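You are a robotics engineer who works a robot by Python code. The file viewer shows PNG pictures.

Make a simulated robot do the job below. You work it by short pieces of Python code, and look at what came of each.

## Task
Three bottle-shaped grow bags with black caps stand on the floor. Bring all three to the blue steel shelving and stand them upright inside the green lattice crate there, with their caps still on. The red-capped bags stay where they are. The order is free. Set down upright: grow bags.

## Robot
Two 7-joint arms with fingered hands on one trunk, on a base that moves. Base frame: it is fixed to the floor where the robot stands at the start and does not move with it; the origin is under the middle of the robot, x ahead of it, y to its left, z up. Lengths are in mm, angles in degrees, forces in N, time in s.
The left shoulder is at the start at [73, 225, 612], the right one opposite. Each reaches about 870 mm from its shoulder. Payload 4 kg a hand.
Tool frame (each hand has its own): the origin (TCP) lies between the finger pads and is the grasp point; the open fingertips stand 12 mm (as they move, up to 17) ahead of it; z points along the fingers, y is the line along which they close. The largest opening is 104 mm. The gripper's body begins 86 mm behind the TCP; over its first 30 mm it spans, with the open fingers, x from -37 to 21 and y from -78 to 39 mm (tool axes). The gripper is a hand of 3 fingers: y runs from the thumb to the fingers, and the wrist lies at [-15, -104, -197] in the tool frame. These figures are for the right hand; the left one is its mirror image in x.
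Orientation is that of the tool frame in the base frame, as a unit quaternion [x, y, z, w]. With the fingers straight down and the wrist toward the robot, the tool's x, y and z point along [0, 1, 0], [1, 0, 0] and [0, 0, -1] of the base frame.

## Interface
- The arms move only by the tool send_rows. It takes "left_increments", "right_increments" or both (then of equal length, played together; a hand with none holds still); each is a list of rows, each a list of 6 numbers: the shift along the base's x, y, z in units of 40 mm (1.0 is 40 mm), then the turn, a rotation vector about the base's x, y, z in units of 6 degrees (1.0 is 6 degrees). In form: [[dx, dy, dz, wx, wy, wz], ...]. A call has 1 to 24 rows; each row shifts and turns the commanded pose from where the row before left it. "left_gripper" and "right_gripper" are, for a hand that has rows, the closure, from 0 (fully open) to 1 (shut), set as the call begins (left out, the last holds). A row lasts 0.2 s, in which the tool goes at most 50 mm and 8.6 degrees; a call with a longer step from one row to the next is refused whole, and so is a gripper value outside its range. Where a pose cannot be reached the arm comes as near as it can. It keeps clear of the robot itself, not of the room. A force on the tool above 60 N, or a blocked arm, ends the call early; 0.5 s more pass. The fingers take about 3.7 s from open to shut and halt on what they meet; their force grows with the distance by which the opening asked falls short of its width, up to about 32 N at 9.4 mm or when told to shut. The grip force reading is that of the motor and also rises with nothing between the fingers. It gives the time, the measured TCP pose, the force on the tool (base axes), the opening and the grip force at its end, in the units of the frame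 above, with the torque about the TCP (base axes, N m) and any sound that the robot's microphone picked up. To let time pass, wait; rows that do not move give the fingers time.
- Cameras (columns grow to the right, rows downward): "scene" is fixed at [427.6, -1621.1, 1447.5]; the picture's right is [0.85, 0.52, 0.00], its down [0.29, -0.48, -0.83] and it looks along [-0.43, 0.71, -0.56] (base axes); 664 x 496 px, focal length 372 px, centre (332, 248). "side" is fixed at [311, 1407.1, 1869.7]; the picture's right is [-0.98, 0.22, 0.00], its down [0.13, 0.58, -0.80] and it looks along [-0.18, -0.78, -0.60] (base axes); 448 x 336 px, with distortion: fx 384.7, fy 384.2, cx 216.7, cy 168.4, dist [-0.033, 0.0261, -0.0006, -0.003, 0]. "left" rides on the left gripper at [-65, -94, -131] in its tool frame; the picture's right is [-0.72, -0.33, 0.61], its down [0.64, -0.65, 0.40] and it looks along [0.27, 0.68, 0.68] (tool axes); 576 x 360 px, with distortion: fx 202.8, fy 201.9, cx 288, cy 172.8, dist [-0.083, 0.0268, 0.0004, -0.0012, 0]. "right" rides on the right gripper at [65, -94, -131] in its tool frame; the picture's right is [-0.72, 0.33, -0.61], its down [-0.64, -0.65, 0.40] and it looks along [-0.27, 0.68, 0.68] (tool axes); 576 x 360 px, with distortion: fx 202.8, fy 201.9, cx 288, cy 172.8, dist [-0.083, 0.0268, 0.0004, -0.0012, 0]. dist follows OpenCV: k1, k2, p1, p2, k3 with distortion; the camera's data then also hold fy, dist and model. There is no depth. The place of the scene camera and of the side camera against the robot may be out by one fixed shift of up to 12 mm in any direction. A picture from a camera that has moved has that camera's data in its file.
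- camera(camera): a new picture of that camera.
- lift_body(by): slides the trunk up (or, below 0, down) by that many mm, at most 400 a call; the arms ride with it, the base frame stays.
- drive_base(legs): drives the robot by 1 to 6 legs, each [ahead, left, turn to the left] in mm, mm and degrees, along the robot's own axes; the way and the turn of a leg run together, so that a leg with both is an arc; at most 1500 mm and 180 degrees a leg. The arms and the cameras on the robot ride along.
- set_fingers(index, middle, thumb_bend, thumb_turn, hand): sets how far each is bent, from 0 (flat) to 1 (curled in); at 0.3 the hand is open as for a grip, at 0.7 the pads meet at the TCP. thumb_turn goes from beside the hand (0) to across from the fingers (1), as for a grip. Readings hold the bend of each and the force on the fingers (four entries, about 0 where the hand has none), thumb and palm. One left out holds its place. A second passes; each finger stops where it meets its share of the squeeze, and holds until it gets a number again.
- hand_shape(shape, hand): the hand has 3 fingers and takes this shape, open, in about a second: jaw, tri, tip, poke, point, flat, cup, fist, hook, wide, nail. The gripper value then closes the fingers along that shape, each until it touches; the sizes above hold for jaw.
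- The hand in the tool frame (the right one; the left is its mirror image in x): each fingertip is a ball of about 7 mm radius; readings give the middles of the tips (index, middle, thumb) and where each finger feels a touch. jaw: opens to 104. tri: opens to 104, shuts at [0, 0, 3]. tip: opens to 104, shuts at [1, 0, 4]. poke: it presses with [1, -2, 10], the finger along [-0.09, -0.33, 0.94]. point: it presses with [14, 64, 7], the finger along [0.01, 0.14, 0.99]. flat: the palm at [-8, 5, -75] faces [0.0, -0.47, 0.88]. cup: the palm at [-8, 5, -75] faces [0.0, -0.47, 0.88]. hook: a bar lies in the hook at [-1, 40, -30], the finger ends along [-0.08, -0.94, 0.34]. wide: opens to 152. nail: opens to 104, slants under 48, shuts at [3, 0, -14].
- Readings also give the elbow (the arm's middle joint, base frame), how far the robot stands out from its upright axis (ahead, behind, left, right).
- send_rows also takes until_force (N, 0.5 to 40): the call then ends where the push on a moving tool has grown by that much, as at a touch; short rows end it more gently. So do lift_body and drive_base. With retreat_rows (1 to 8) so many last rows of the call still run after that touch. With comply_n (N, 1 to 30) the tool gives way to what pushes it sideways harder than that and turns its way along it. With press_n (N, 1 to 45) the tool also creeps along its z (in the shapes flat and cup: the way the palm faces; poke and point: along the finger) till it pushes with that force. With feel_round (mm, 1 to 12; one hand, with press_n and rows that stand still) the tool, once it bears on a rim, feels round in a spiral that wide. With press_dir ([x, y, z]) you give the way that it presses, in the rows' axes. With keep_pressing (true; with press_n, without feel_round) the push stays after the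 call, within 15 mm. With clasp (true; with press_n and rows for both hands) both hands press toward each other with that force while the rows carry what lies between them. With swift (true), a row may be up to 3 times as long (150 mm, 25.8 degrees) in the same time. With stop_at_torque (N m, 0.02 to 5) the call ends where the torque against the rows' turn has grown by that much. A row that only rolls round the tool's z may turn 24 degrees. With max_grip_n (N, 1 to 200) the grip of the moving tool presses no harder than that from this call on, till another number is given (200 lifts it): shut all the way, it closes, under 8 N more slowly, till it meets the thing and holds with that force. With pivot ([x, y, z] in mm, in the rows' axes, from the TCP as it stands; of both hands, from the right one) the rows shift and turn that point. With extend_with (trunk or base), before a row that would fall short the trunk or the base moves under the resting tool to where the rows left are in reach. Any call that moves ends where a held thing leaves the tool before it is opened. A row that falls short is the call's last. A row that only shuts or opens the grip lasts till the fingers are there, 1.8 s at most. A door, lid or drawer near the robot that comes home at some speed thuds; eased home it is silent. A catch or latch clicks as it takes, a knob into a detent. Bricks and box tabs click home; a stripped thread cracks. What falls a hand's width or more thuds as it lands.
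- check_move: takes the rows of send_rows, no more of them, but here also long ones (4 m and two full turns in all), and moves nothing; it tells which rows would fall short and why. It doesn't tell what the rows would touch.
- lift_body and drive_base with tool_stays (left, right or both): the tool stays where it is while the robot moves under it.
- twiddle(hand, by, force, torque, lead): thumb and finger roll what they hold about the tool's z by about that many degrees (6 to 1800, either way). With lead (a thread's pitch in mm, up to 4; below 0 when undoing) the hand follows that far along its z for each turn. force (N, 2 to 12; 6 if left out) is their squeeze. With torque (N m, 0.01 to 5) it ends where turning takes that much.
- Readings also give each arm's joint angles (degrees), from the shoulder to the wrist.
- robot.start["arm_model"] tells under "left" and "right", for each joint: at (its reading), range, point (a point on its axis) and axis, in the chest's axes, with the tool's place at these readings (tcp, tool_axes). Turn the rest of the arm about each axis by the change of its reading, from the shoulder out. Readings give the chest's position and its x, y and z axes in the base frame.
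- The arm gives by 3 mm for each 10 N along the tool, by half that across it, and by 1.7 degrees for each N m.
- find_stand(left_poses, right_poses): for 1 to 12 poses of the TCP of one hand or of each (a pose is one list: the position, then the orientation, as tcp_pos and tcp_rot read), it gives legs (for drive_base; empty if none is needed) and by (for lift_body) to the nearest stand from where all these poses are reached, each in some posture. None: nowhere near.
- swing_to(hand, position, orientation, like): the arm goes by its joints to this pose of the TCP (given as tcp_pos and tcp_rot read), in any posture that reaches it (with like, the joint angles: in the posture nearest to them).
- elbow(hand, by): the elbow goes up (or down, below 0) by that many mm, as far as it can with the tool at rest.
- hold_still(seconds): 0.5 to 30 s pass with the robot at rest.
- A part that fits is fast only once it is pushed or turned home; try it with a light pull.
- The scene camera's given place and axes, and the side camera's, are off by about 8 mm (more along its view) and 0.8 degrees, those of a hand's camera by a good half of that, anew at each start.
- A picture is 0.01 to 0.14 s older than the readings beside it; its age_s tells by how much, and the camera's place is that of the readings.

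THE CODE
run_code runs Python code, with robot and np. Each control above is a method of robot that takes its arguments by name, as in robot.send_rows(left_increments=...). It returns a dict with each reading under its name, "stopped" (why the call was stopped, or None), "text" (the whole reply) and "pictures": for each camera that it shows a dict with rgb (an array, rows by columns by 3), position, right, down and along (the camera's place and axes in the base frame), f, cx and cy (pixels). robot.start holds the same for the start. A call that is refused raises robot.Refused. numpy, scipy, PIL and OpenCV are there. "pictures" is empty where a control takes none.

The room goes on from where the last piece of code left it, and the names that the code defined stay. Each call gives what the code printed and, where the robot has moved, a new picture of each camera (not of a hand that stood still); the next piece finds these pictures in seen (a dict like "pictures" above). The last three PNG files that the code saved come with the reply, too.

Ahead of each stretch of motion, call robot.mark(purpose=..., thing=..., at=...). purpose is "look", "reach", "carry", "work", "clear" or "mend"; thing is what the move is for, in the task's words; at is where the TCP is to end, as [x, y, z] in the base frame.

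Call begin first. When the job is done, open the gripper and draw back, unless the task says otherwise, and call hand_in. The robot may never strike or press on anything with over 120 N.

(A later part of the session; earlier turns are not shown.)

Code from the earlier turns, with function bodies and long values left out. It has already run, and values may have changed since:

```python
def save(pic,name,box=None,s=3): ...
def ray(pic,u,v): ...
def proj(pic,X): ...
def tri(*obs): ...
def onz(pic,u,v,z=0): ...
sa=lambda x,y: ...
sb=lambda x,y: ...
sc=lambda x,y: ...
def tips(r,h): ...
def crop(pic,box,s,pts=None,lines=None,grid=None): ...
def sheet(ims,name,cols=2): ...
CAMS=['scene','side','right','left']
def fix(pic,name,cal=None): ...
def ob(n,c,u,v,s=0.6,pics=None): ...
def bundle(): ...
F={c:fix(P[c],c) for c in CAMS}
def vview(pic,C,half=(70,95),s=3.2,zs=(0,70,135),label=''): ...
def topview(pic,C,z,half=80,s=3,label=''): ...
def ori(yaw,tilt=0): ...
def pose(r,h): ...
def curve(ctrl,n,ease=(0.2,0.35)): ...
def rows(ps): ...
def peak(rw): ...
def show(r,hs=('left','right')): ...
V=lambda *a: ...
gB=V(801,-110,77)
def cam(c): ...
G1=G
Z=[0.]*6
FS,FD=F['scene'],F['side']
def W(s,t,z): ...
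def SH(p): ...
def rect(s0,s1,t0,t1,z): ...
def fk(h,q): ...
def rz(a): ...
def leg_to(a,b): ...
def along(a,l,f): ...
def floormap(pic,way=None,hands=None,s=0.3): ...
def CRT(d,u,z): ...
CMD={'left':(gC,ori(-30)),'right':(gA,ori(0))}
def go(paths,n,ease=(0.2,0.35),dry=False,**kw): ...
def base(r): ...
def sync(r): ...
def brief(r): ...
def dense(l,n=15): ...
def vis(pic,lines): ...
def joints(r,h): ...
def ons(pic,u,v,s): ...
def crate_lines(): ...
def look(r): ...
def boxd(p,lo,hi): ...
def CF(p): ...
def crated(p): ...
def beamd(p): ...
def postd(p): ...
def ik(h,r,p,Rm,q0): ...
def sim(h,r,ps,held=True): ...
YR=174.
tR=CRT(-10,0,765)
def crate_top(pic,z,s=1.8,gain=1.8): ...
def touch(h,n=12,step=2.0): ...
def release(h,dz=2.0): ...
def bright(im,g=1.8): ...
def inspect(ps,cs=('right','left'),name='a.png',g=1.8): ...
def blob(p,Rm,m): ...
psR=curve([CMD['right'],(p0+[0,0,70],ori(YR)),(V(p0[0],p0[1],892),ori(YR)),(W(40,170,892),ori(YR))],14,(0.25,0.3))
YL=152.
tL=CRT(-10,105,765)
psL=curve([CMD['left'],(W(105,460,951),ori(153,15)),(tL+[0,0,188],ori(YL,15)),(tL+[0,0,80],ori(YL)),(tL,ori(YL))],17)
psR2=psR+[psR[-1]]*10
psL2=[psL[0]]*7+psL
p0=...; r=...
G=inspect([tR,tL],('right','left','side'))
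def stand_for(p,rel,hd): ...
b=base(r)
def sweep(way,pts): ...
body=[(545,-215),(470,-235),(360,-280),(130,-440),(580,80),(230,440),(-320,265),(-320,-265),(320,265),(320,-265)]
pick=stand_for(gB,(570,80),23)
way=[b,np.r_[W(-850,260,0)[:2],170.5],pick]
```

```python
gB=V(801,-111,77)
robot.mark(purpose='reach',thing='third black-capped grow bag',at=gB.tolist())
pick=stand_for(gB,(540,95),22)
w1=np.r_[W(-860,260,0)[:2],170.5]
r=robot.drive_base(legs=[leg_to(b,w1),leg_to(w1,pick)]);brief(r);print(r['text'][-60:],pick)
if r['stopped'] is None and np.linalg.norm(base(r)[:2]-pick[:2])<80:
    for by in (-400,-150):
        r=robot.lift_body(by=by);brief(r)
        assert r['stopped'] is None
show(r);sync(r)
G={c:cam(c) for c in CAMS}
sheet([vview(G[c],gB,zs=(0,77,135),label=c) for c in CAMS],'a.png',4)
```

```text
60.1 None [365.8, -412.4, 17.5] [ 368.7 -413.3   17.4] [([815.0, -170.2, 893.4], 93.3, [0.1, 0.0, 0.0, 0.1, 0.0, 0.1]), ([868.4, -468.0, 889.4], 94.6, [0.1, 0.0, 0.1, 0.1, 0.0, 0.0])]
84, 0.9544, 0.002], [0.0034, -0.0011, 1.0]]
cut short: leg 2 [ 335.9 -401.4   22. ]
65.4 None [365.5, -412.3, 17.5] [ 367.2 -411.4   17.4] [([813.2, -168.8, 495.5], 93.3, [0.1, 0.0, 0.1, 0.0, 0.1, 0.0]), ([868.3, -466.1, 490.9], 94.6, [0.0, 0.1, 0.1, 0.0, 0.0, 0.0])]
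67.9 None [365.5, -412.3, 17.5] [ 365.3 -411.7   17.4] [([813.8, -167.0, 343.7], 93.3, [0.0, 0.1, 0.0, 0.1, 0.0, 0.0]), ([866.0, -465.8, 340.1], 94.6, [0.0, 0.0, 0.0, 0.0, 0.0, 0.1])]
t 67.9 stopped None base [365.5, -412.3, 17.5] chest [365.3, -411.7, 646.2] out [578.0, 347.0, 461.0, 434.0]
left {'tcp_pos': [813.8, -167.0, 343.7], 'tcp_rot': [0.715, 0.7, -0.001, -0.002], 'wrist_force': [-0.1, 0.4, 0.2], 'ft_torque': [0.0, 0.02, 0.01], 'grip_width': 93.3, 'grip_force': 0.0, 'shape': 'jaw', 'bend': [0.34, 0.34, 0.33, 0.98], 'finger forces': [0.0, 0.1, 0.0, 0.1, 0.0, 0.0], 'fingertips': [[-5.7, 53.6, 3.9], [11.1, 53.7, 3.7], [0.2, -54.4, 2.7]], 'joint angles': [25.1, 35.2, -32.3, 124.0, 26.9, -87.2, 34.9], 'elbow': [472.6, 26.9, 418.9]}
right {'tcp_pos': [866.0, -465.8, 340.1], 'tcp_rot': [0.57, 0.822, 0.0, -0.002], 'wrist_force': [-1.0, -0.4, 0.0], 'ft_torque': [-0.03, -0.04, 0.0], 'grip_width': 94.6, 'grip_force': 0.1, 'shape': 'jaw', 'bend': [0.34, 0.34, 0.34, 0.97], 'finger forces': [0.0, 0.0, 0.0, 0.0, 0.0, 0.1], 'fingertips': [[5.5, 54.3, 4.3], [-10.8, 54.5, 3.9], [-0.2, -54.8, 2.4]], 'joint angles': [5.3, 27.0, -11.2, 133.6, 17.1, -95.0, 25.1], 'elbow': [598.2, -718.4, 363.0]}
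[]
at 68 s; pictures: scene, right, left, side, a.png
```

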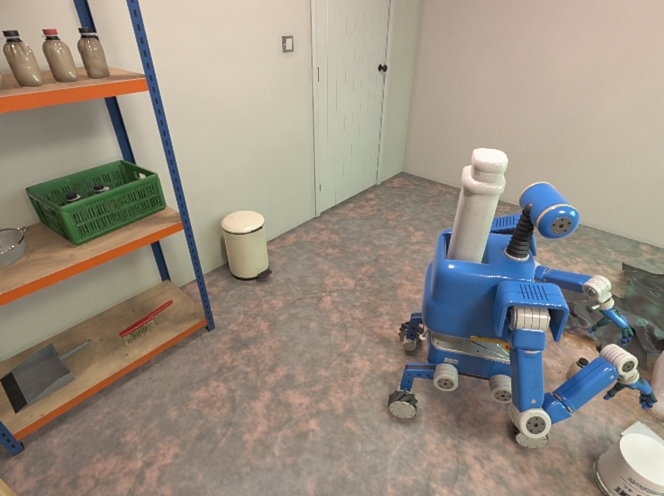

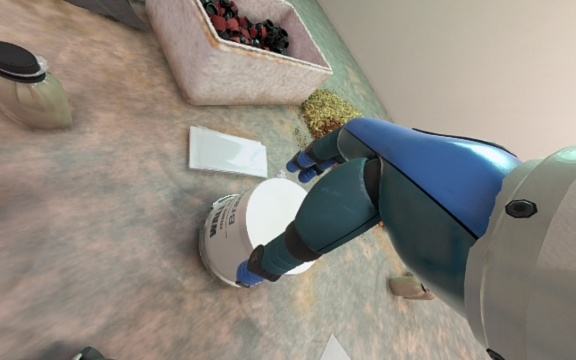

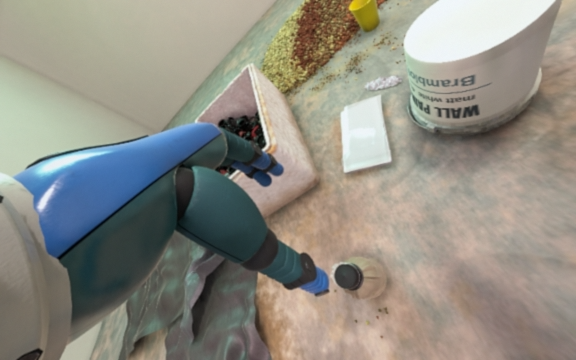

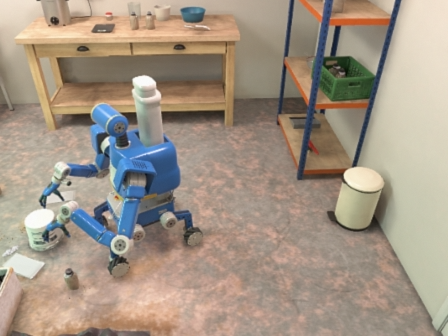

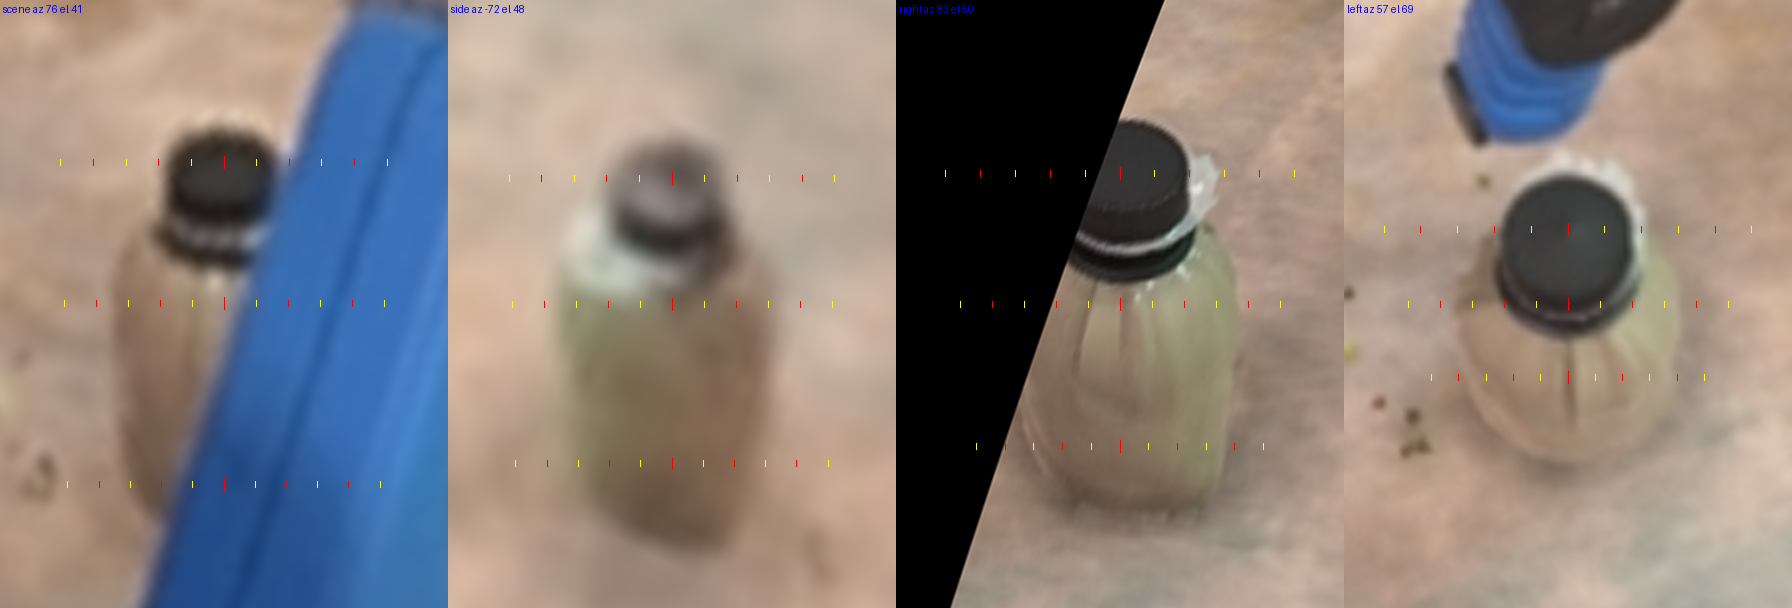

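```python
crop(G['right'],(370,255,460,320),10).save('b.png')
gB=V(800.5,-112,77)
r=go({'left':[(gB+[0,0,150],ori(2)),(gB+[0,0,70],ori(2)),(gB,ori(2))]},13,left_gripper=0)
G={c:cam(c) for c in CAMS}
sheet([vview(G[c],gB,zs=(0,77,135),label=c) for c in CAMS],'a.png',4)
```

```text
{'left_increments': (np.float64(27.6), np.float64(0.6))} every row is in reach
t 71.6 stopped None base [365.5, -412.3, 17.5] chest [365.2, -411.7, 646.2] out [582.0, 347.0, 445.0, 434.0]
left {'tcp_pos': [799.1, -114.1, 77.4], 'tcp_rot': [0.696, 0.718, 0.0, -0.002], 'wrist_force': [0.7, -0.4, -0.2], 'ft_torque': [0.0, -0.01, 0.0], 'grip_width': 103.6, 'grip_force': 0.0, 'shape': 'jaw', 'bend': [0.3, 0.3, 0.3, 0.97], 'finger forces': [0.0, 0.0, 0.1, 0.1, 0.0, 0.0], 'fingertips': [[-7.8, 58.8, 2.8], [10.6, 59.7, 3.7], [-0.5, -59.9, 2.0]], 'joint angles': [9.6, 29.7, -39.1, 88.6, 12.1, -44.2, 29.1], 'elbow': [398.7, -20.5, 368.7]}
right {'tcp_pos': [867.2, -466.1, 339.8], 'tcp_rot': [0.57, 0.822, -0.001, -0.002], 'wrist_force': [0.1, -0.1, 0.0], 'ft_torque': [-0.01, 0.0, 0.0], 'grip_width': 94.6, 'grip_force': 0.0, 'shape': 'jaw', 'bend': [0.34, 0.34, 0.34, 0.97], 'finger forces': [0.1, 0.0, 0.1, 0.0, 0.0, 0.1], 'fingertips': [[5.5, 54.3, 4.3], [-10.8, 54.5, 3.9], [-0.2, -54.8, 2.4]], 'joint angles': [5.3, 27.0, -11.2, 133.6, 17.0, -94.9, 25.1], 'elbow': [598.2, -718.4, 363.0]}
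["left joints allow a turn about the tool's z of: [40.0, -30.0]"]
at 72 s; pictures: scene, left, side, b.png, a.png
```

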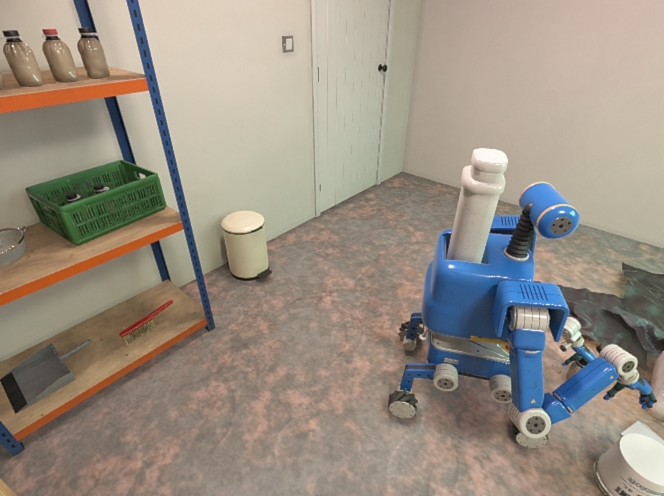

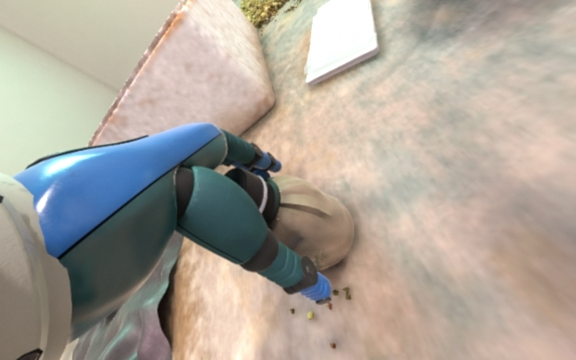

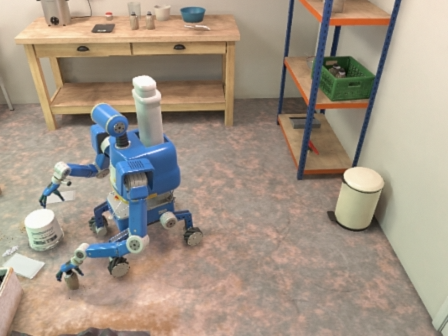

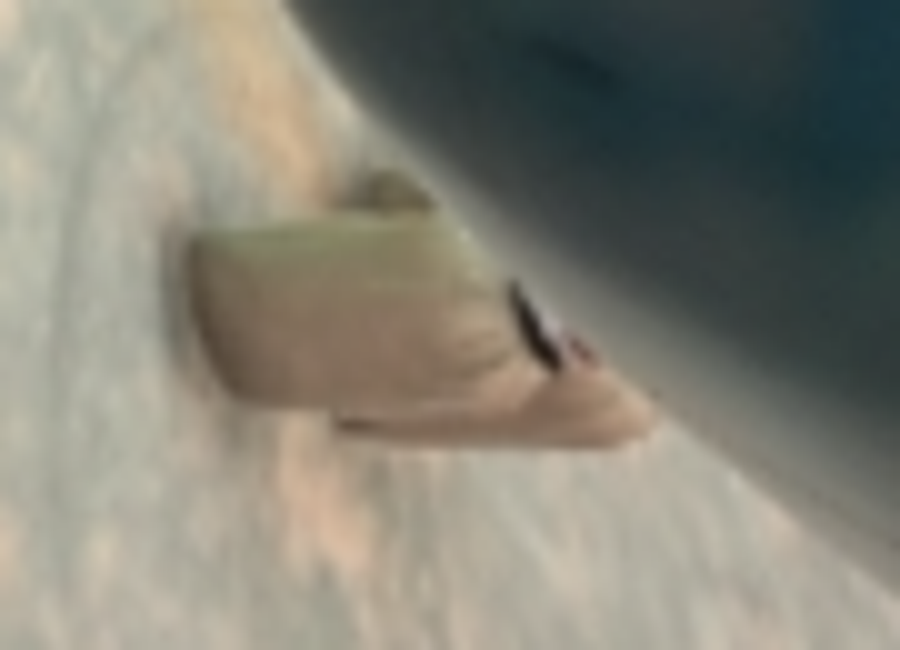

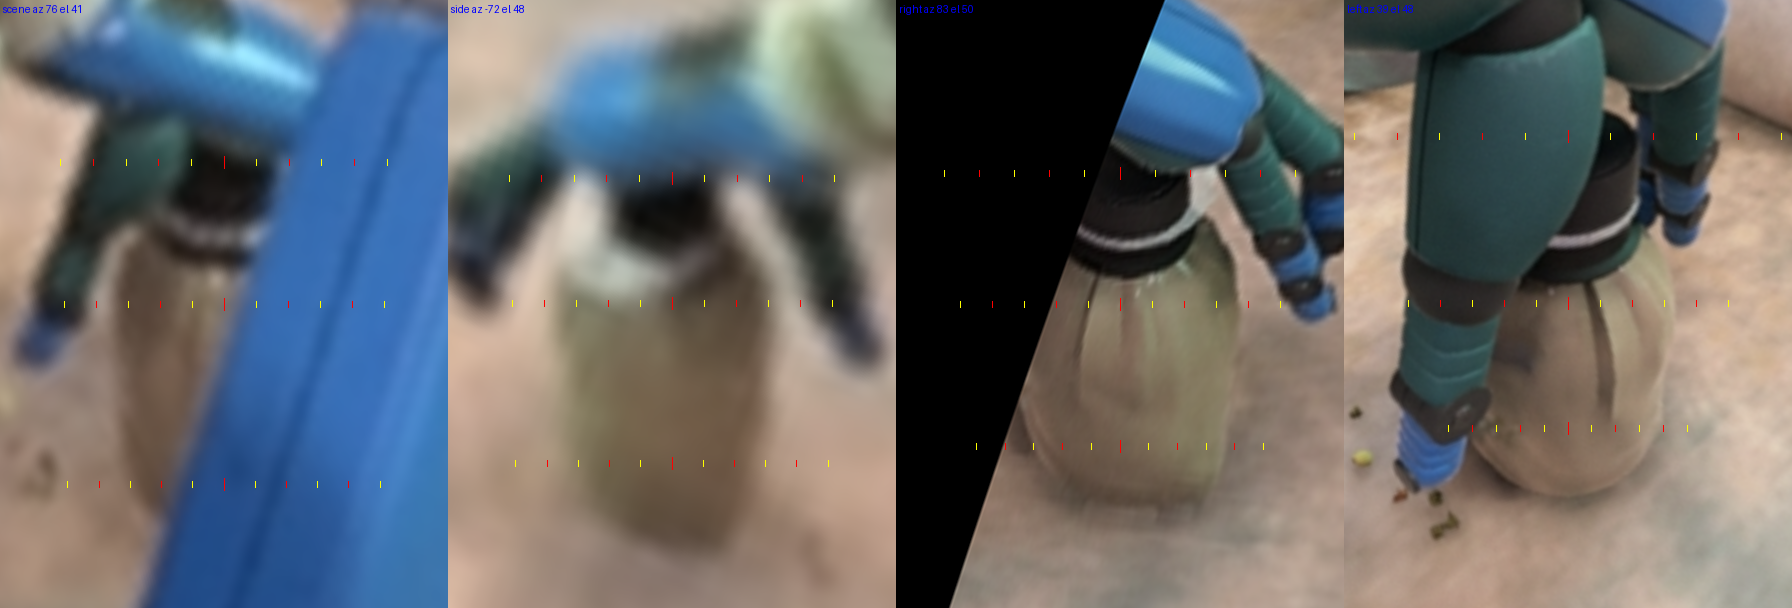

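```python
r=robot.send_rows(left_increments=[Z],left_gripper=1,max_grip_n=18);show(r,('left',))
ff=r['left_finger forces'];assert 45<r['left_grip_width']<72 and ff[4]>5 and min(ff[:2])>0.5
b=base(r)
pc=np.r_[b[:2]+rz(b[2])@[490,185],383]
robot.mark(purpose='carry',thing='third black-capped grow bag',at=pc.tolist())
r=go({'left':[(gB+[0,0,110],ori(2)),(pc,ori(b[2]-7))]},14,ease=(0.35,0.3))
G={c:cam(c) for c in CAMS};a=pose(r,'left')[0]
sheet([vview(G[c],a,zs=(a[2]-77,a[2],a[2]+58),label=c) for c in ('scene','side','left')],'a.png',3)
stand=np.r_[W(-428,10,0)[:2],170.5];pre=np.r_[W(-850,-20,0)[:2],170.5]
body=[(545,-175),(362,-120),(130,-440),(560,180),(385,110),(200,460),(-320,265),(-320,-265),(320,265),(320,-265)]
way=[b,pre,stand];sweep(way,body)
sheet([floormap(F[c],way,[(545,-200),(560,180)]) for c in ('scene','side')],'b.png')
```

```text
t 73.5 stopped None base [365.5, -412.3, 17.5] chest [365.2, -411.7, 646.2] out [576.0, 347.0, 445.0, 434.0]
left {'tcp_pos': [798.9, -114.2, 77.4], 'tcp_rot': [0.696, 0.718, 0.0, -0.001], 'wrist_force': [0.3, -1.0, 0.1], 'mean force': [0.1, -0.01, 0.11], 'ft_torque': [-0.03, 0.0, -0.05], 'grip_width': 60.0, 'grip_force': 18.0, 'shape': 'jaw', 'bend': [0.46, 0.46, 0.48, 1.0], 'finger forces': [9.3, 4.4, 0.1, 0.0, 13.6, 0.0], 'fingertips': [[-6.4, 37.9, 3.3], [11.2, 38.5, 4.2], [1.1, -36.9, 3.0]], 'touch': [[-5.6, 33.8, 4.2], [10.7, 33.6, 4.2], [2.4, -32.2, 2.4]], 'joint angles': [9.6, 29.7, -39.1, 88.7, 12.1, -44.2, 29.1], 'elbow': [398.7, -20.5, 368.7]}
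["left joints allow a turn about the tool's z of: [40.0, -30.0]"]
{'left_increments': (np.float64(30.1), np.float64(1.1))} every row is in reach
t 76.8 stopped None base [365.5, -412.3, 17.5] chest [365.3, -411.5, 646.5] out [560.0, 347.0, 506.0, 434.0]
left {'tcp_pos': [779.1, -91.1, 382.0], 'tcp_rot': [0.642, 0.767, -0.002, 0.0], 'wrist_force': [0.3, -0.3, -3.0], 'ft_torque': [0.01, -0.01, 0.04], 'grip_width': 51.9, 'grip_force': 17.9, 'shape': 'jaw', 'bend': [0.49, 0.49, 0.51, 1.0], 'finger forces': [10.0, 4.5, 0.1, 0.0, 14.4, 0.0], 'fingertips': [[-6.2, 33.6, 4.5], [11.3, 34.2, 4.2], [0.6, -33.3, 2.4]], 'touch': [[-5.0, 29.5, 4.3], [9.2, 30.0, 3.1], [1.2, -28.1, 3.1]], 'joint angles': [20.0, 43.5, -20.5, 131.1, 31.8, -92.5, 39.8], 'elbow': [431.2, 58.7, 433.8]}
right {'tcp_pos': [867.2, -466.0, 339.7], 'tcp_rot': [0.57, 0.822, -0.002, -0.002], 'wrist_force': [0.2, 0.2, 0.7], 'ft_torque': [-0.05, -0.02, -0.06], 'grip_width': 94.6, 'grip_force': 0.1, 'shape': 'jaw', 'bend': [0.34, 0.34, 0.34, 0.97], 'finger forces': [0.0, 0.1, 0.0, 0.0, 0.0, 0.0], 'fingertips': [[5.5, 54.3, 4.3], [-10.8, 54.5, 3.9], [-0.2, -54.8, 2.4]], 'joint angles': [5.2, 27.0, -11.2, 133.6, 17.0, -94.8, 25.1], 'elbow': [597.0, -721.3, 362.8]}
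["left joints allow a turn about the tool's z of: [230.0, -30.0]"]
[-591.  557.  153.] post [349.2 494.8 841.6 206.4 393.3 278.8 573.9 977.6 355.5 588.8] max t [-195.  -140.  -198.9  160.    90.   440.   257.6 -121.   245.  -285. ]
[422.  30.   0.] post [165.9 118.1 512.3 141.4  87.7 445.8 773.2 777.3 255.7 267.8] max t [-165. -110. -430.  190.  120.  470.  275. -255.  275. -255.]
at 77 s; pictures: scene, left, side, a.png, b.png
```

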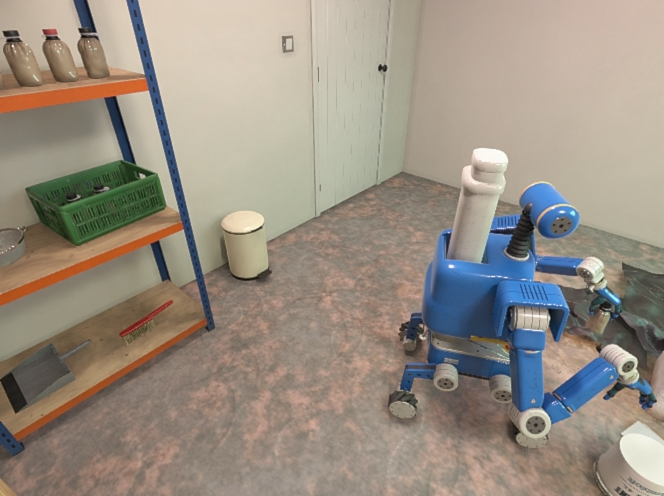

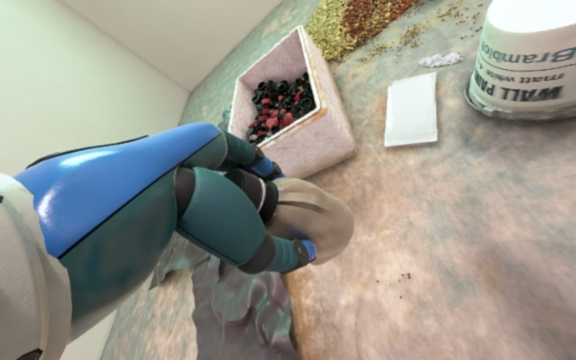

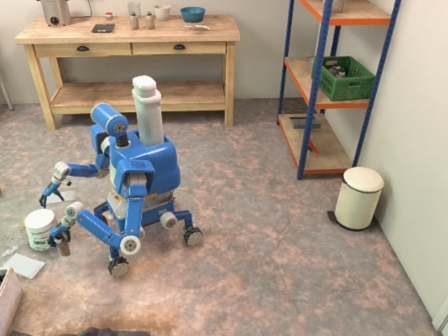

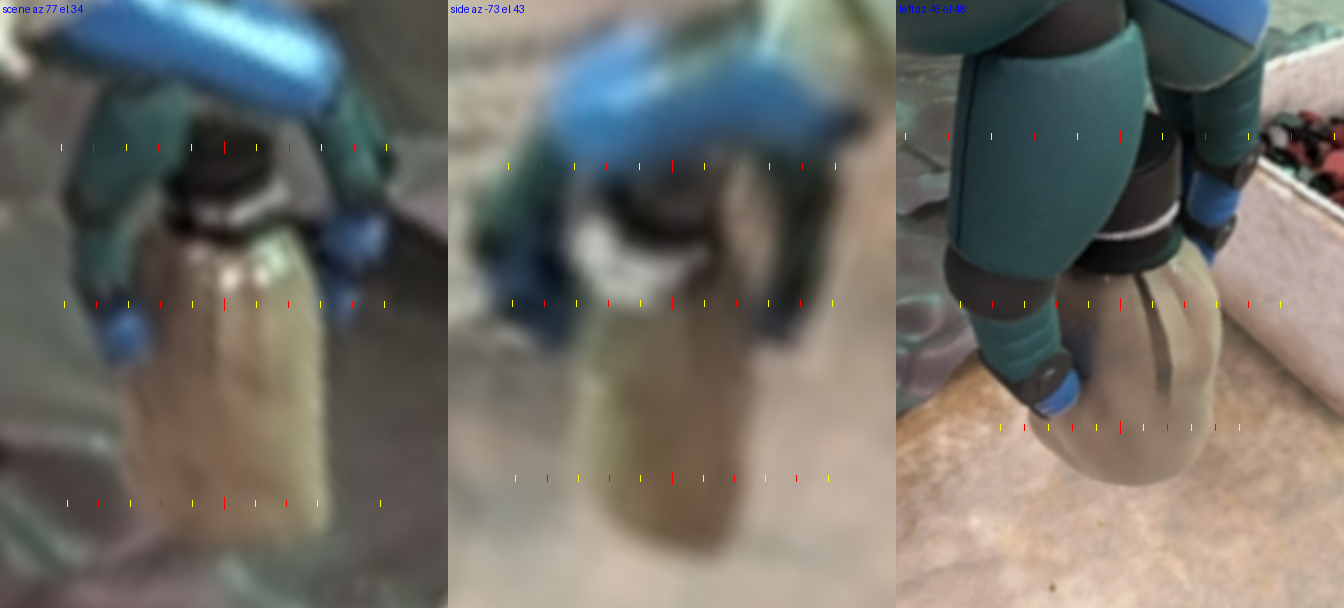

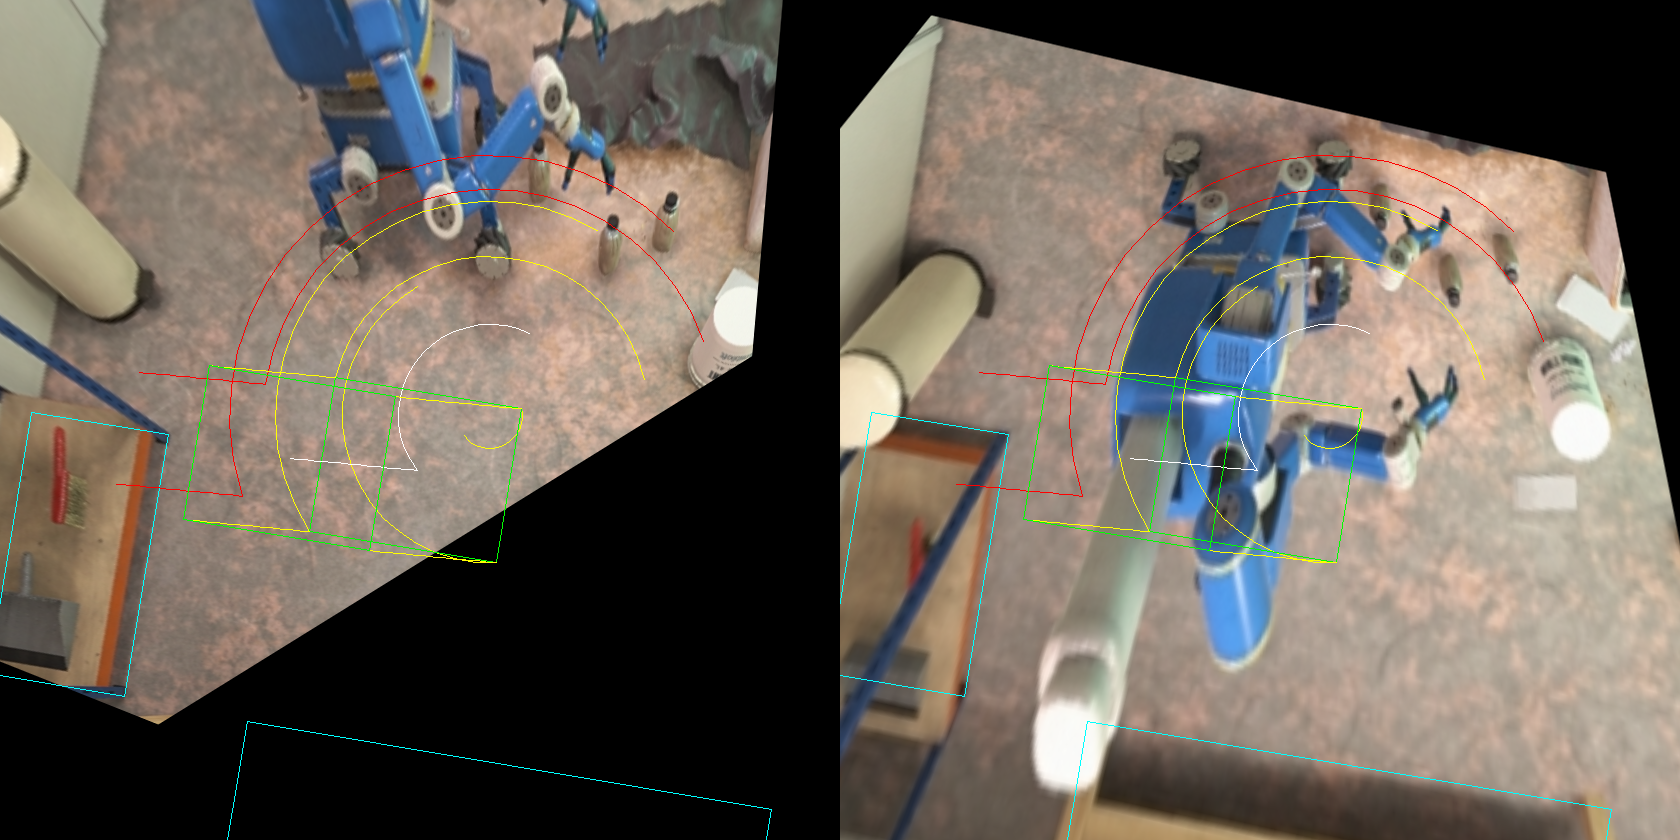

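```python
robot.mark(purpose='carry',thing='third black-capped grow bag to the shelving',at=W(50,200,932).tolist())
for by in (400,150):
    r=robot.lift_body(by=by);brief(r)
    assert r['stopped'] is None
pre=np.r_[W(-825,-25,0)[:2],169];stand=np.r_[W(-440,15,0)[:2],170.5]
r=robot.drive_base(legs=[leg_to(base(r),pre)]);brief(r)
b=base(r);sb_=SH(np.r_[b[:2],0]);print(sb_)
sweep([b,stand],body)
if r['stopped'] is None and abs(sb_[1]+25)<70 and abs(b[2]-169)<8:
    r=robot.drive_base(legs=[leg_to(b,stand)])
show(r);sync(r);print(SH(np.r_[base(r)[:2],0]),base(r))
G=look(r)
```

```text
82.3 None [365.5, -412.3, 17.5] [ 366.5 -410.9   17.4] [([778.8, -89.9, 780.7], 51.9, [10.2, 4.3, 0.1, 0.0, 14.5, 0.0]), ([867.4, -466.7, 740.3], 94.6, [0.0, 0.0, 0.0, 0.1, 0.1, 0.0])]
84.7 None [365.5, -412.3, 17.5] [ 368.  -410.4   17.4] [([778.9, -89.5, 931.3], 50.5, [10.0, 5.3, 0.0, 0.0, 15.3, 0.0]), ([868.4, -465.8, 890.6], 94.6, [0.0, 0.0, 0.0, 0.0, 0.0, 0.0])]
91.5 None [-40.6, -854.8, 169.5] [ -43.2 -856.1  169.6] [([-555.9, -948.0, 931.3], 50.8, [9.9, 5.4, 0.0, 0.1, 15.2, 0.0]), ([-458.6, -574.1, 890.3], 94.6, [0.0, 0.1, 0.1, 0.1, 0.0, 0.0])]
[-814.6  -26.7    0. ]
[374.  45.   1.] post [164.3 119.8 515.  137.   97.  447.4 786.2 787.1 265.  267.7] max t [-160. -105. -425.  195.  125.  475.  280. -250.  280. -250.]
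t 94.3 stopped None base [-412.2, -836.8, 170.8] chest [-418.5, -838.3, 1196.5] out [561.0, 340.0, 506.0, 434.0]
left {'tcp_pos': [-930.1, -941.6, 931.3], 'tcp_rot': [-0.602, 0.799, -0.002, -0.001], 'wrist_force': [-0.4, -1.2, -3.6], 'ft_torque': [0.02, 0.0, -0.01], 'grip_width': 50.8, 'grip_force': 18.0, 'shape': 'jaw', 'bend': [0.49, 0.49, 0.52, 1.0], 'finger forces': [10.3, 4.9, 0.0, 0.1, 14.9, 0.1], 'fingertips': [[-6.2, 33.6, 4.5], [10.5, 35.7, 3.8], [-0.3, -32.7, 3.5]], 'touch': [[-6.2, 29.6, 3.5], [8.6, 30.3, 3.9], [1.1, -27.4, 3.3]], 'joint angles': [20.1, 43.5, -20.7, 131.4, 31.3, -93.1, 40.2], 'elbow': [-684.0, -1229.8, 985.2]}
right {'tcp_pos': [-840.7, -565.0, 889.7], 'tcp_rot': [-0.668, 0.744, -0.003, 0.001], 'wrist_force': [0.2, 0.9, -0.2], 'ft_torque': [0.02, 0.02, -0.03], 'grip_width': 94.6, 'grip_force': 0.1, 'shape': 'jaw', 'bend': [0.34, 0.34, 0.34, 0.97], 'finger forces': [0.0, 0.0, 0.1, 0.0, 0.0, 0.0], 'fingertips': [[5.5, 54.3, 4.3], [-10.8, 54.5, 3.9], [-0.2, -54.8, 2.4]], 'joint angles': [5.1, 27.0, -11.2, 133.8, 17.0, -94.9, 25.1], 'elbow': [-484.5, -455.5, 913.7]}
[]
[-441.5   17.7    0. ] [-418.5 -838.3  170.8]
left tcp [ 46.1 204.  931.3] wrist [ -56.   229.6 1131. ] elbow [-241.2  447.8  984.8]
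right tcp [  20.  -182.2  889.7] wrist [ -83.3 -203.8 1089.2] elbow [-311.9 -345.5  913.5]
at 94 s; pictures: scene, right, left, side, a.png, b.png, c.png
```

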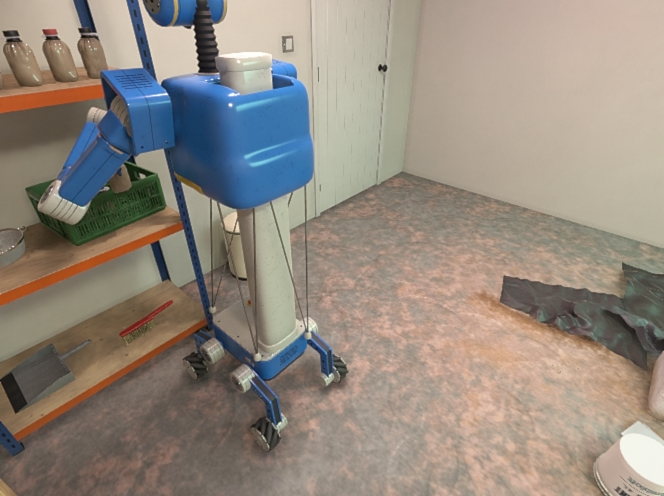

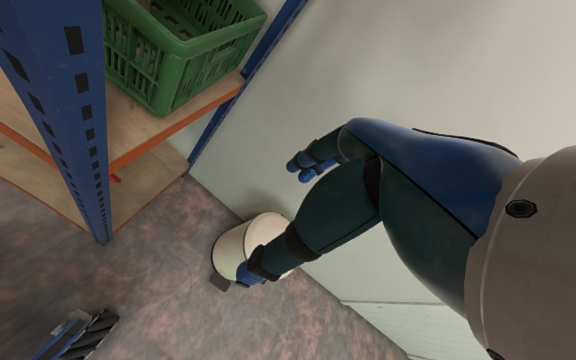

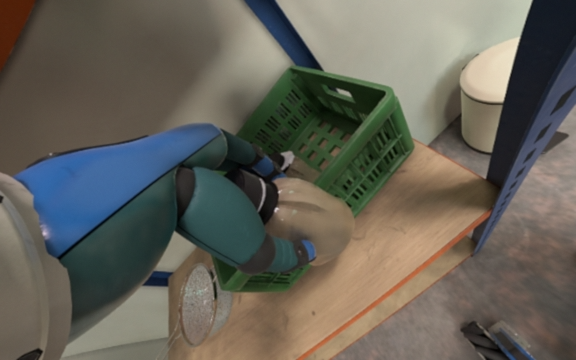

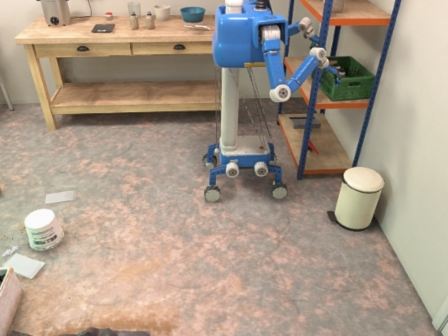

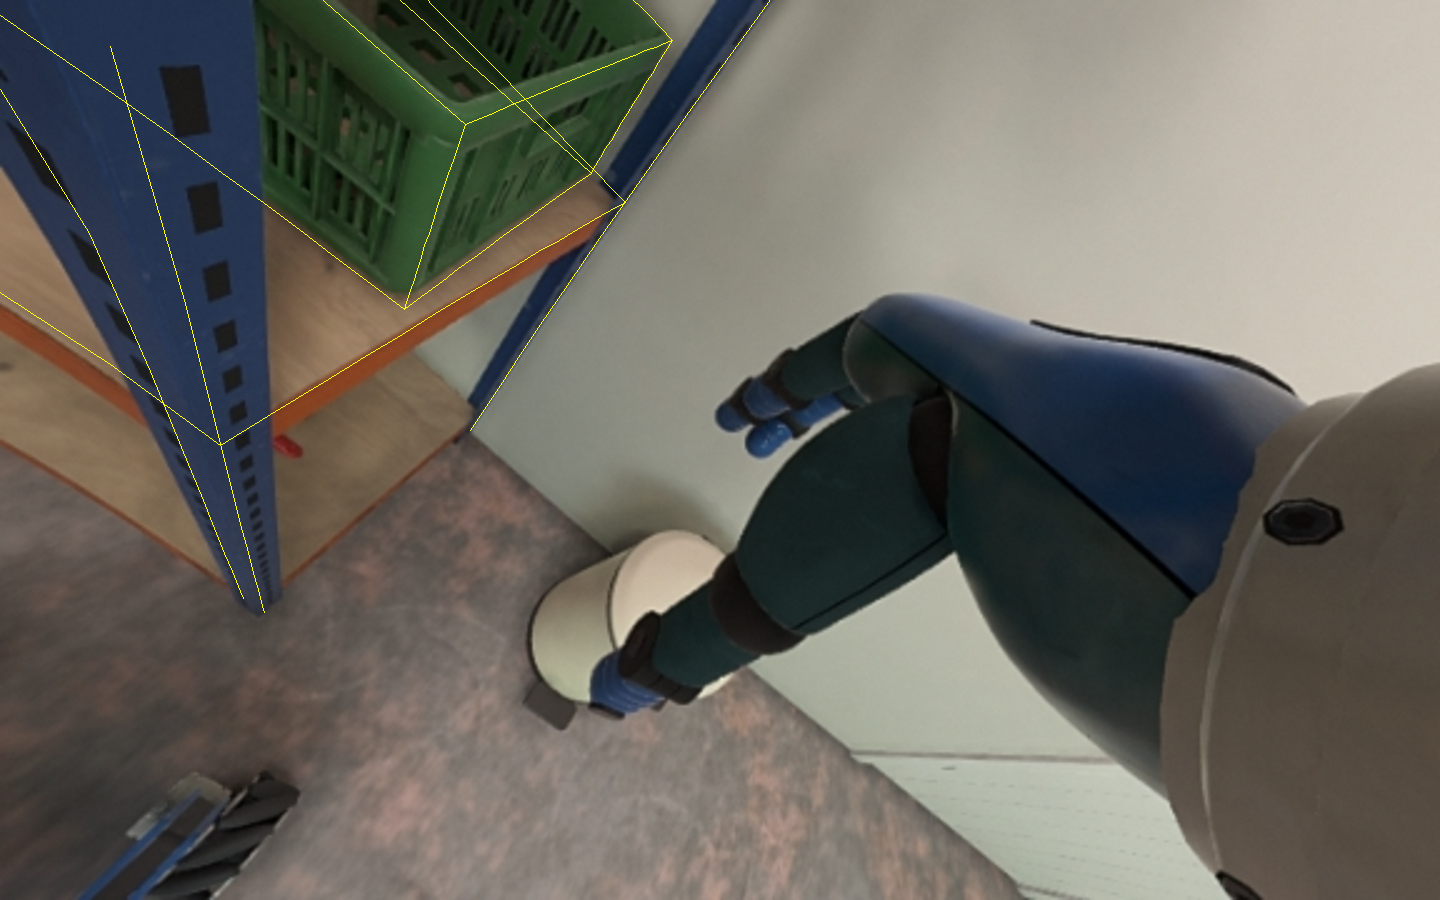

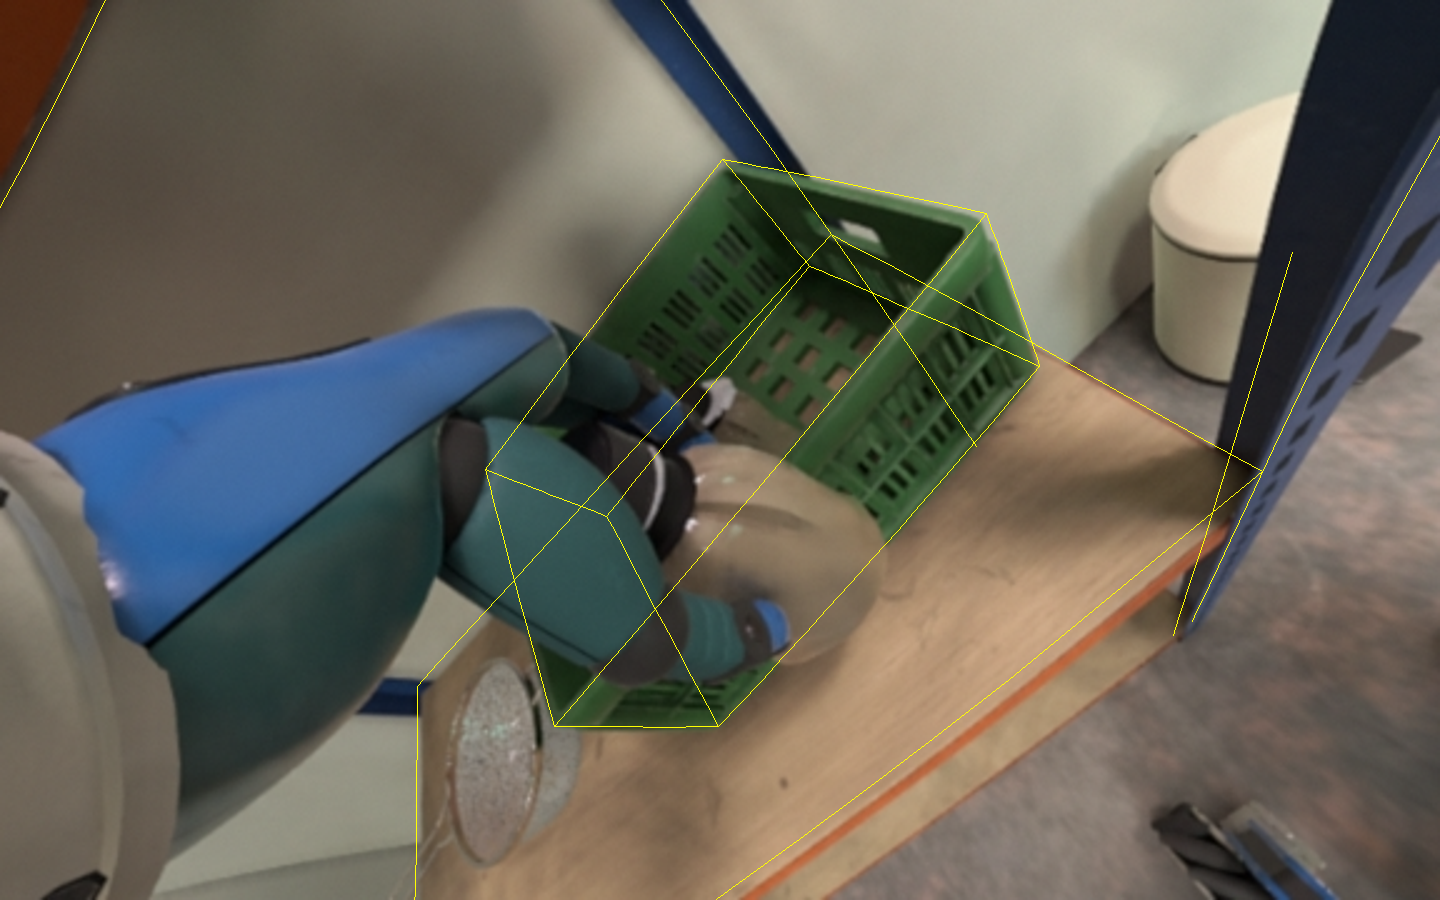

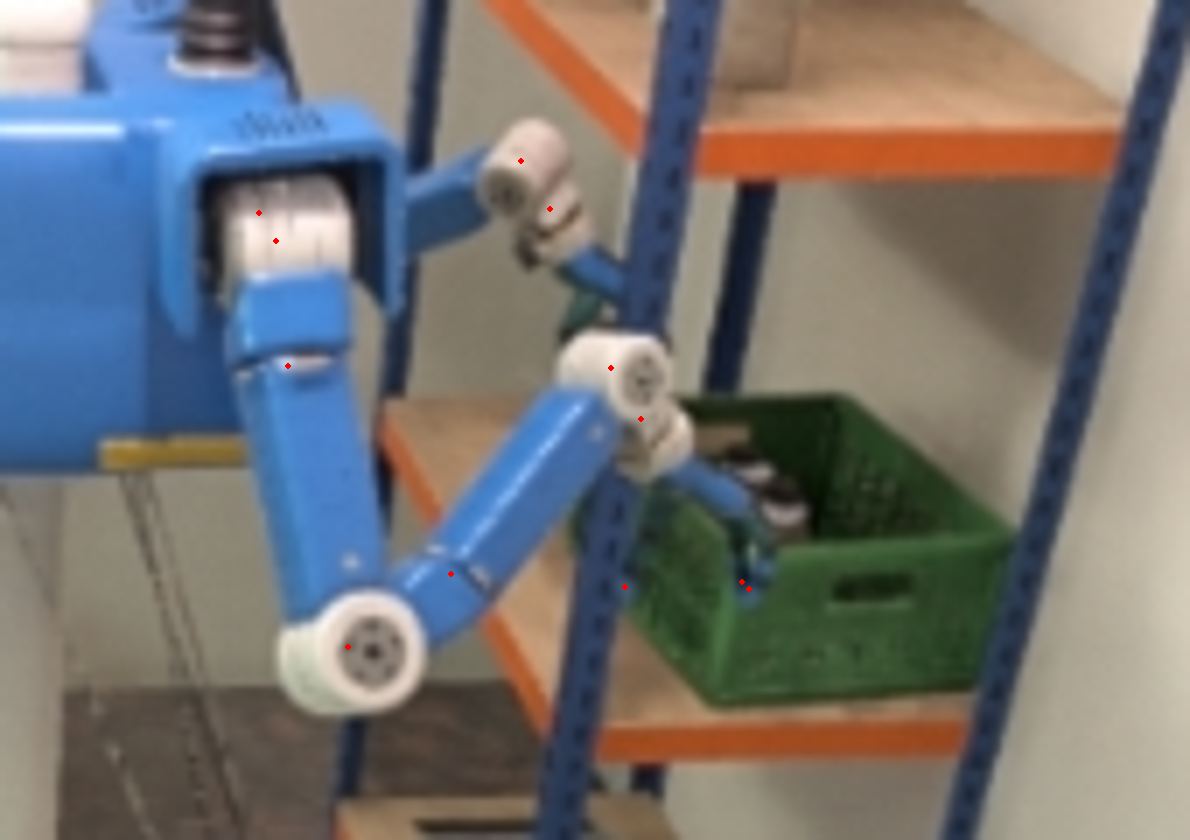

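```python
Y3=164.
t3=CRT(-10,-108,764)
path3=[(W(115,190,951),ori(Y3,18)),(t3+[0,0,187],ori(Y3,18)),(t3+[0,0,80],ori(Y3)),(t3,ori(Y3))]
PLACED=[tR,tL]
ps=go({'left':path3},17,dry=True);sim('left',r,ps['left'])
print('cam-post',[int(postd(p+q.apply([-65,-94,-131]))[0]-22) for p,q in ps['left']])
```

```text
{'left_increments': (np.float64(34.0), np.float64(4.3))} every row is in reach
[ 46.1 204.  931.3] bag-crate 43 hand-crate 85 cam 267 | arm-beam 29 arm-post 155 elbow-post 395 arm-crate 288 | other bags 109 q6 -93
[ 53.1 202.5 933.3] bag-crate 36 hand-crate 89 cam 265 | arm-beam 30 arm-post 154 elbow-post 394 arm-crate 287 | other bags 113 q6 -91
[ 65.9 199.6 936.5] bag-crate 26 hand-crate 97 cam 260 | arm-beam 30 arm-post 152 elbow-post 392 arm-crate 284 | other bags 118 q6 -89
[ 85.4 194.4 940.8] bag-crate 26 hand-crate 107 cam 250 | arm-beam 30 arm-post 147 elbow-post 386 arm-crate 277 | other bags 94 q6 -85
[112.4 186.2 945.4] bag-crate 26 hand-crate 108 cam 237 | arm-beam 30 arm-post 138 elbow-post 374 arm-crate 266 | other bags 64 q6 -81
[141.6 175.8 948.8] bag-crate 25 hand-crate 92 cam 223 | arm-beam 31 arm-post 128 elbow-post 356 arm-crate 252 | other bags 58 q6 -77
[172.3 163.4 950.6] bag-crate 34 hand-crate 85 cam 209 | arm-beam 34 arm-post 116 elbow-post 334 arm-crate 238 | other bags 53 q6 -74
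[203.4 149.5 950.8] bag-crate 58 hand-crate 84 cam 198 | arm-beam 35 arm-post 104 elbow-post 308 arm-crate 225 | other bags 51 q6 -72
[233.8 135.6 946. ] bag-crate 60 hand-crate 83 cam 188 | arm-beam 37 arm-post 98 elbow-post 281 arm-crate 213 | other bags 47 q6 -70
[259.4 123.9 931.2] bag-crate 40 hand-crate 81 cam 176 | arm-beam 45 arm-post 102 elbow-post 255 arm-crate 200 | other bags 36 q6 -68
[270.8 118.6 906.1] bag-crate 32 hand-crate 71 cam 160 | arm-beam 60 arm-post 111 elbow-post 236 arm-crate 186 | other bags 35 q6 -67
[271.4 118.4 877.9] bag-crate 33 hand-crate 52 cam 140 | arm-beam 78 arm-post 116 elbow-post 226 arm-crate 172 | other bags 32 q6 -67
[271.4 118.4 848.9] bag-crate 34 hand-crate 35 cam 117 | arm-beam 101 arm-post 119 elbow-post 217 arm-crate 153 | other bags 32 q6 -65
[271.4 118.4 822.9] bag-crate 35 hand-crate 34 cam 94 | arm-beam 123 arm-post 119 elbow-post 210 arm-crate 135 | other bags 31 q6 -62
[271.4 118.4 801.1] bag-crate 35 hand-crate 34 cam 74 | arm-beam 141 arm-post 119 elbow-post 205 arm-crate 117 | other bags 31 q6 -60
[271.4 118.4 783.9] bag-crate 35 hand-crate 34 cam 58 | arm-beam 149 arm-post 118 elbow-post 200 arm-crate 101 | other bags 31 q6 -58
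[271.4 118.4 771.5] bag-crate 35 hand-crate 34 cam 46 | arm-beam 154 arm-post 117 elbow-post 197 arm-crate 90 | other bags 31 q6 -56
[271.4 118.4 764. ] bag-crate 35 hand-crate 34 cam 39 | arm-beam 157 arm-post 117 elbow-post 195 arm-crate 82 | other bags 31 q6 -54
cam-post [97, 95, 91, 84, 75, 65, 53, 50, 63, 84, 101, 110, 116, 120, 121, 122, 123, 123]
at 94 s; pictures: scene, side
```

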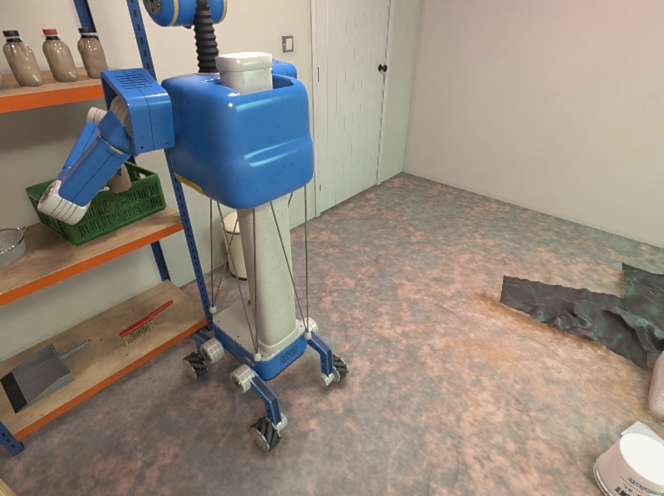

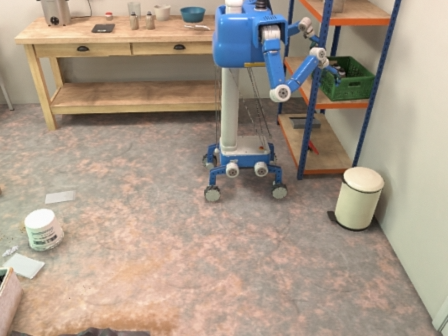

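```python
robot.mark(purpose='carry',thing='third grow bag into the green crate',at=CRT(-10,-108,753).tolist())
r=go({'left':path3},17)
if r and r['stopped'] is None and r['left_wrist_force'][2]<0:
    r=touch('left')
G=inspect([t3],('scene','side','left'))
```

```text
{'left_increments': (np.float64(34.0), np.float64(4.3))} every row is in reach
t 98.8 stopped None base [-412.1, -836.9, 170.8] chest [-417.9, -838.0, 1194.9] out [785.0, 339.0, 349.0, 434.0]
left {'tcp_pos': [-1136.2, -819.6, 763.4], 'tcp_rot': [-0.602, 0.799, 0.002, 0.001], 'wrist_force': [-0.3, 0.0, -2.4], 'ft_torque': [-0.02, -0.02, 0.01], 'grip_width': 50.7, 'grip_force': 17.8, 'shape': 'jaw', 'bend': [0.49, 0.49, 0.52, 1.0], 'finger forces': [10.6, 4.5, 0.1, 0.0, 14.8, 0.1], 'fingertips': [[-6.2, 33.6, 4.5], [11.5, 34.4, 3.4], [-1.1, -33.7, 2.8]], 'touch': [[-6.1, 30.2, 3.9], [10.4, 30.7, 4.7], [0.5, -27.6, 3.0]], 'joint angles': [44.3, 17.0, -34.4, 59.0, 21.4, -54.9, 28.9], 'elbow': [-780.4, -1050.9, 996.1]}
right {'tcp_pos': [-839.6, -565.3, 890.7], 'tcp_rot': [-0.668, 0.744, -0.003, 0.0], 'wrist_force': [-0.5, -0.5, 0.5], 'ft_torque': [0.01, 0.01, 0.05], 'grip_width': 94.6, 'grip_force': 0.2, 'shape': 'jaw', 'bend': [0.34, 0.34, 0.34, 0.97], 'finger forces': [0.1, 0.0, 0.0, 0.1, 0.0, 0.1], 'fingertips': [[5.5, 54.3, 4.3], [-10.8, 54.5, 3.9], [-0.2, -54.8, 2.4]], 'joint angles': [5.1, 27.0, -11.2, 133.9, 17.0, -95.0, 25.1], 'elbow': [-484.5, -455.5, 913.7]}
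["left joints allow a turn about the tool's z of: [50.0, -60.0]"]
t 100.9 stopped stopped in row 8 (left hand): the force on the tool changed by as much as was asked; the commanded pose now lies on the row's line, as far along as the tool got base [-412.1, -836.9, 170.8] chest [-417.4, -837.9, 1194.9] out [785.0, 339.0, 345.0, 434.0]
left {'tcp_pos': [-1137.0, -818.5, 754.5], 'tcp_rot': [-0.602, 0.799, 0.0, 0.001], 'wrist_force': [-0.3, 0.8, -1.2], 'ft_torque': [-0.03, 0.01, 0.01], 'grip_width': 50.9, 'grip_force': 18.2, 'shape': 'jaw', 'bend': [0.49, 0.49, 0.52, 1.0], 'finger forces': [10.5, 4.8, 0.0, 0.0, 15.2, 0.0], 'fingertips': [[-6.2, 33.6, 4.5], [11.5, 34.4, 3.4], [-1.1, -33.7, 2.8]], 'touch': [[-7.0, 30.0, 4.1], [9.6, 29.5, 4.5], [0.6, -28.4, 4.0]], 'joint angles': [44.2, 16.4, -34.6, 57.1, 21.1, -53.3, 28.7], 'elbow': [-779.7, -1046.1, 994.7]}
["left joints allow a turn about the tool's z of: [50.0, -60.0]", "stopped in row 8 (left hand): the force on the tool changed by as much as was asked; the commanded pose now lies on the row's line, as far along as the tool got"]
at 101 s; pictures: scene, left, side, a.png
```

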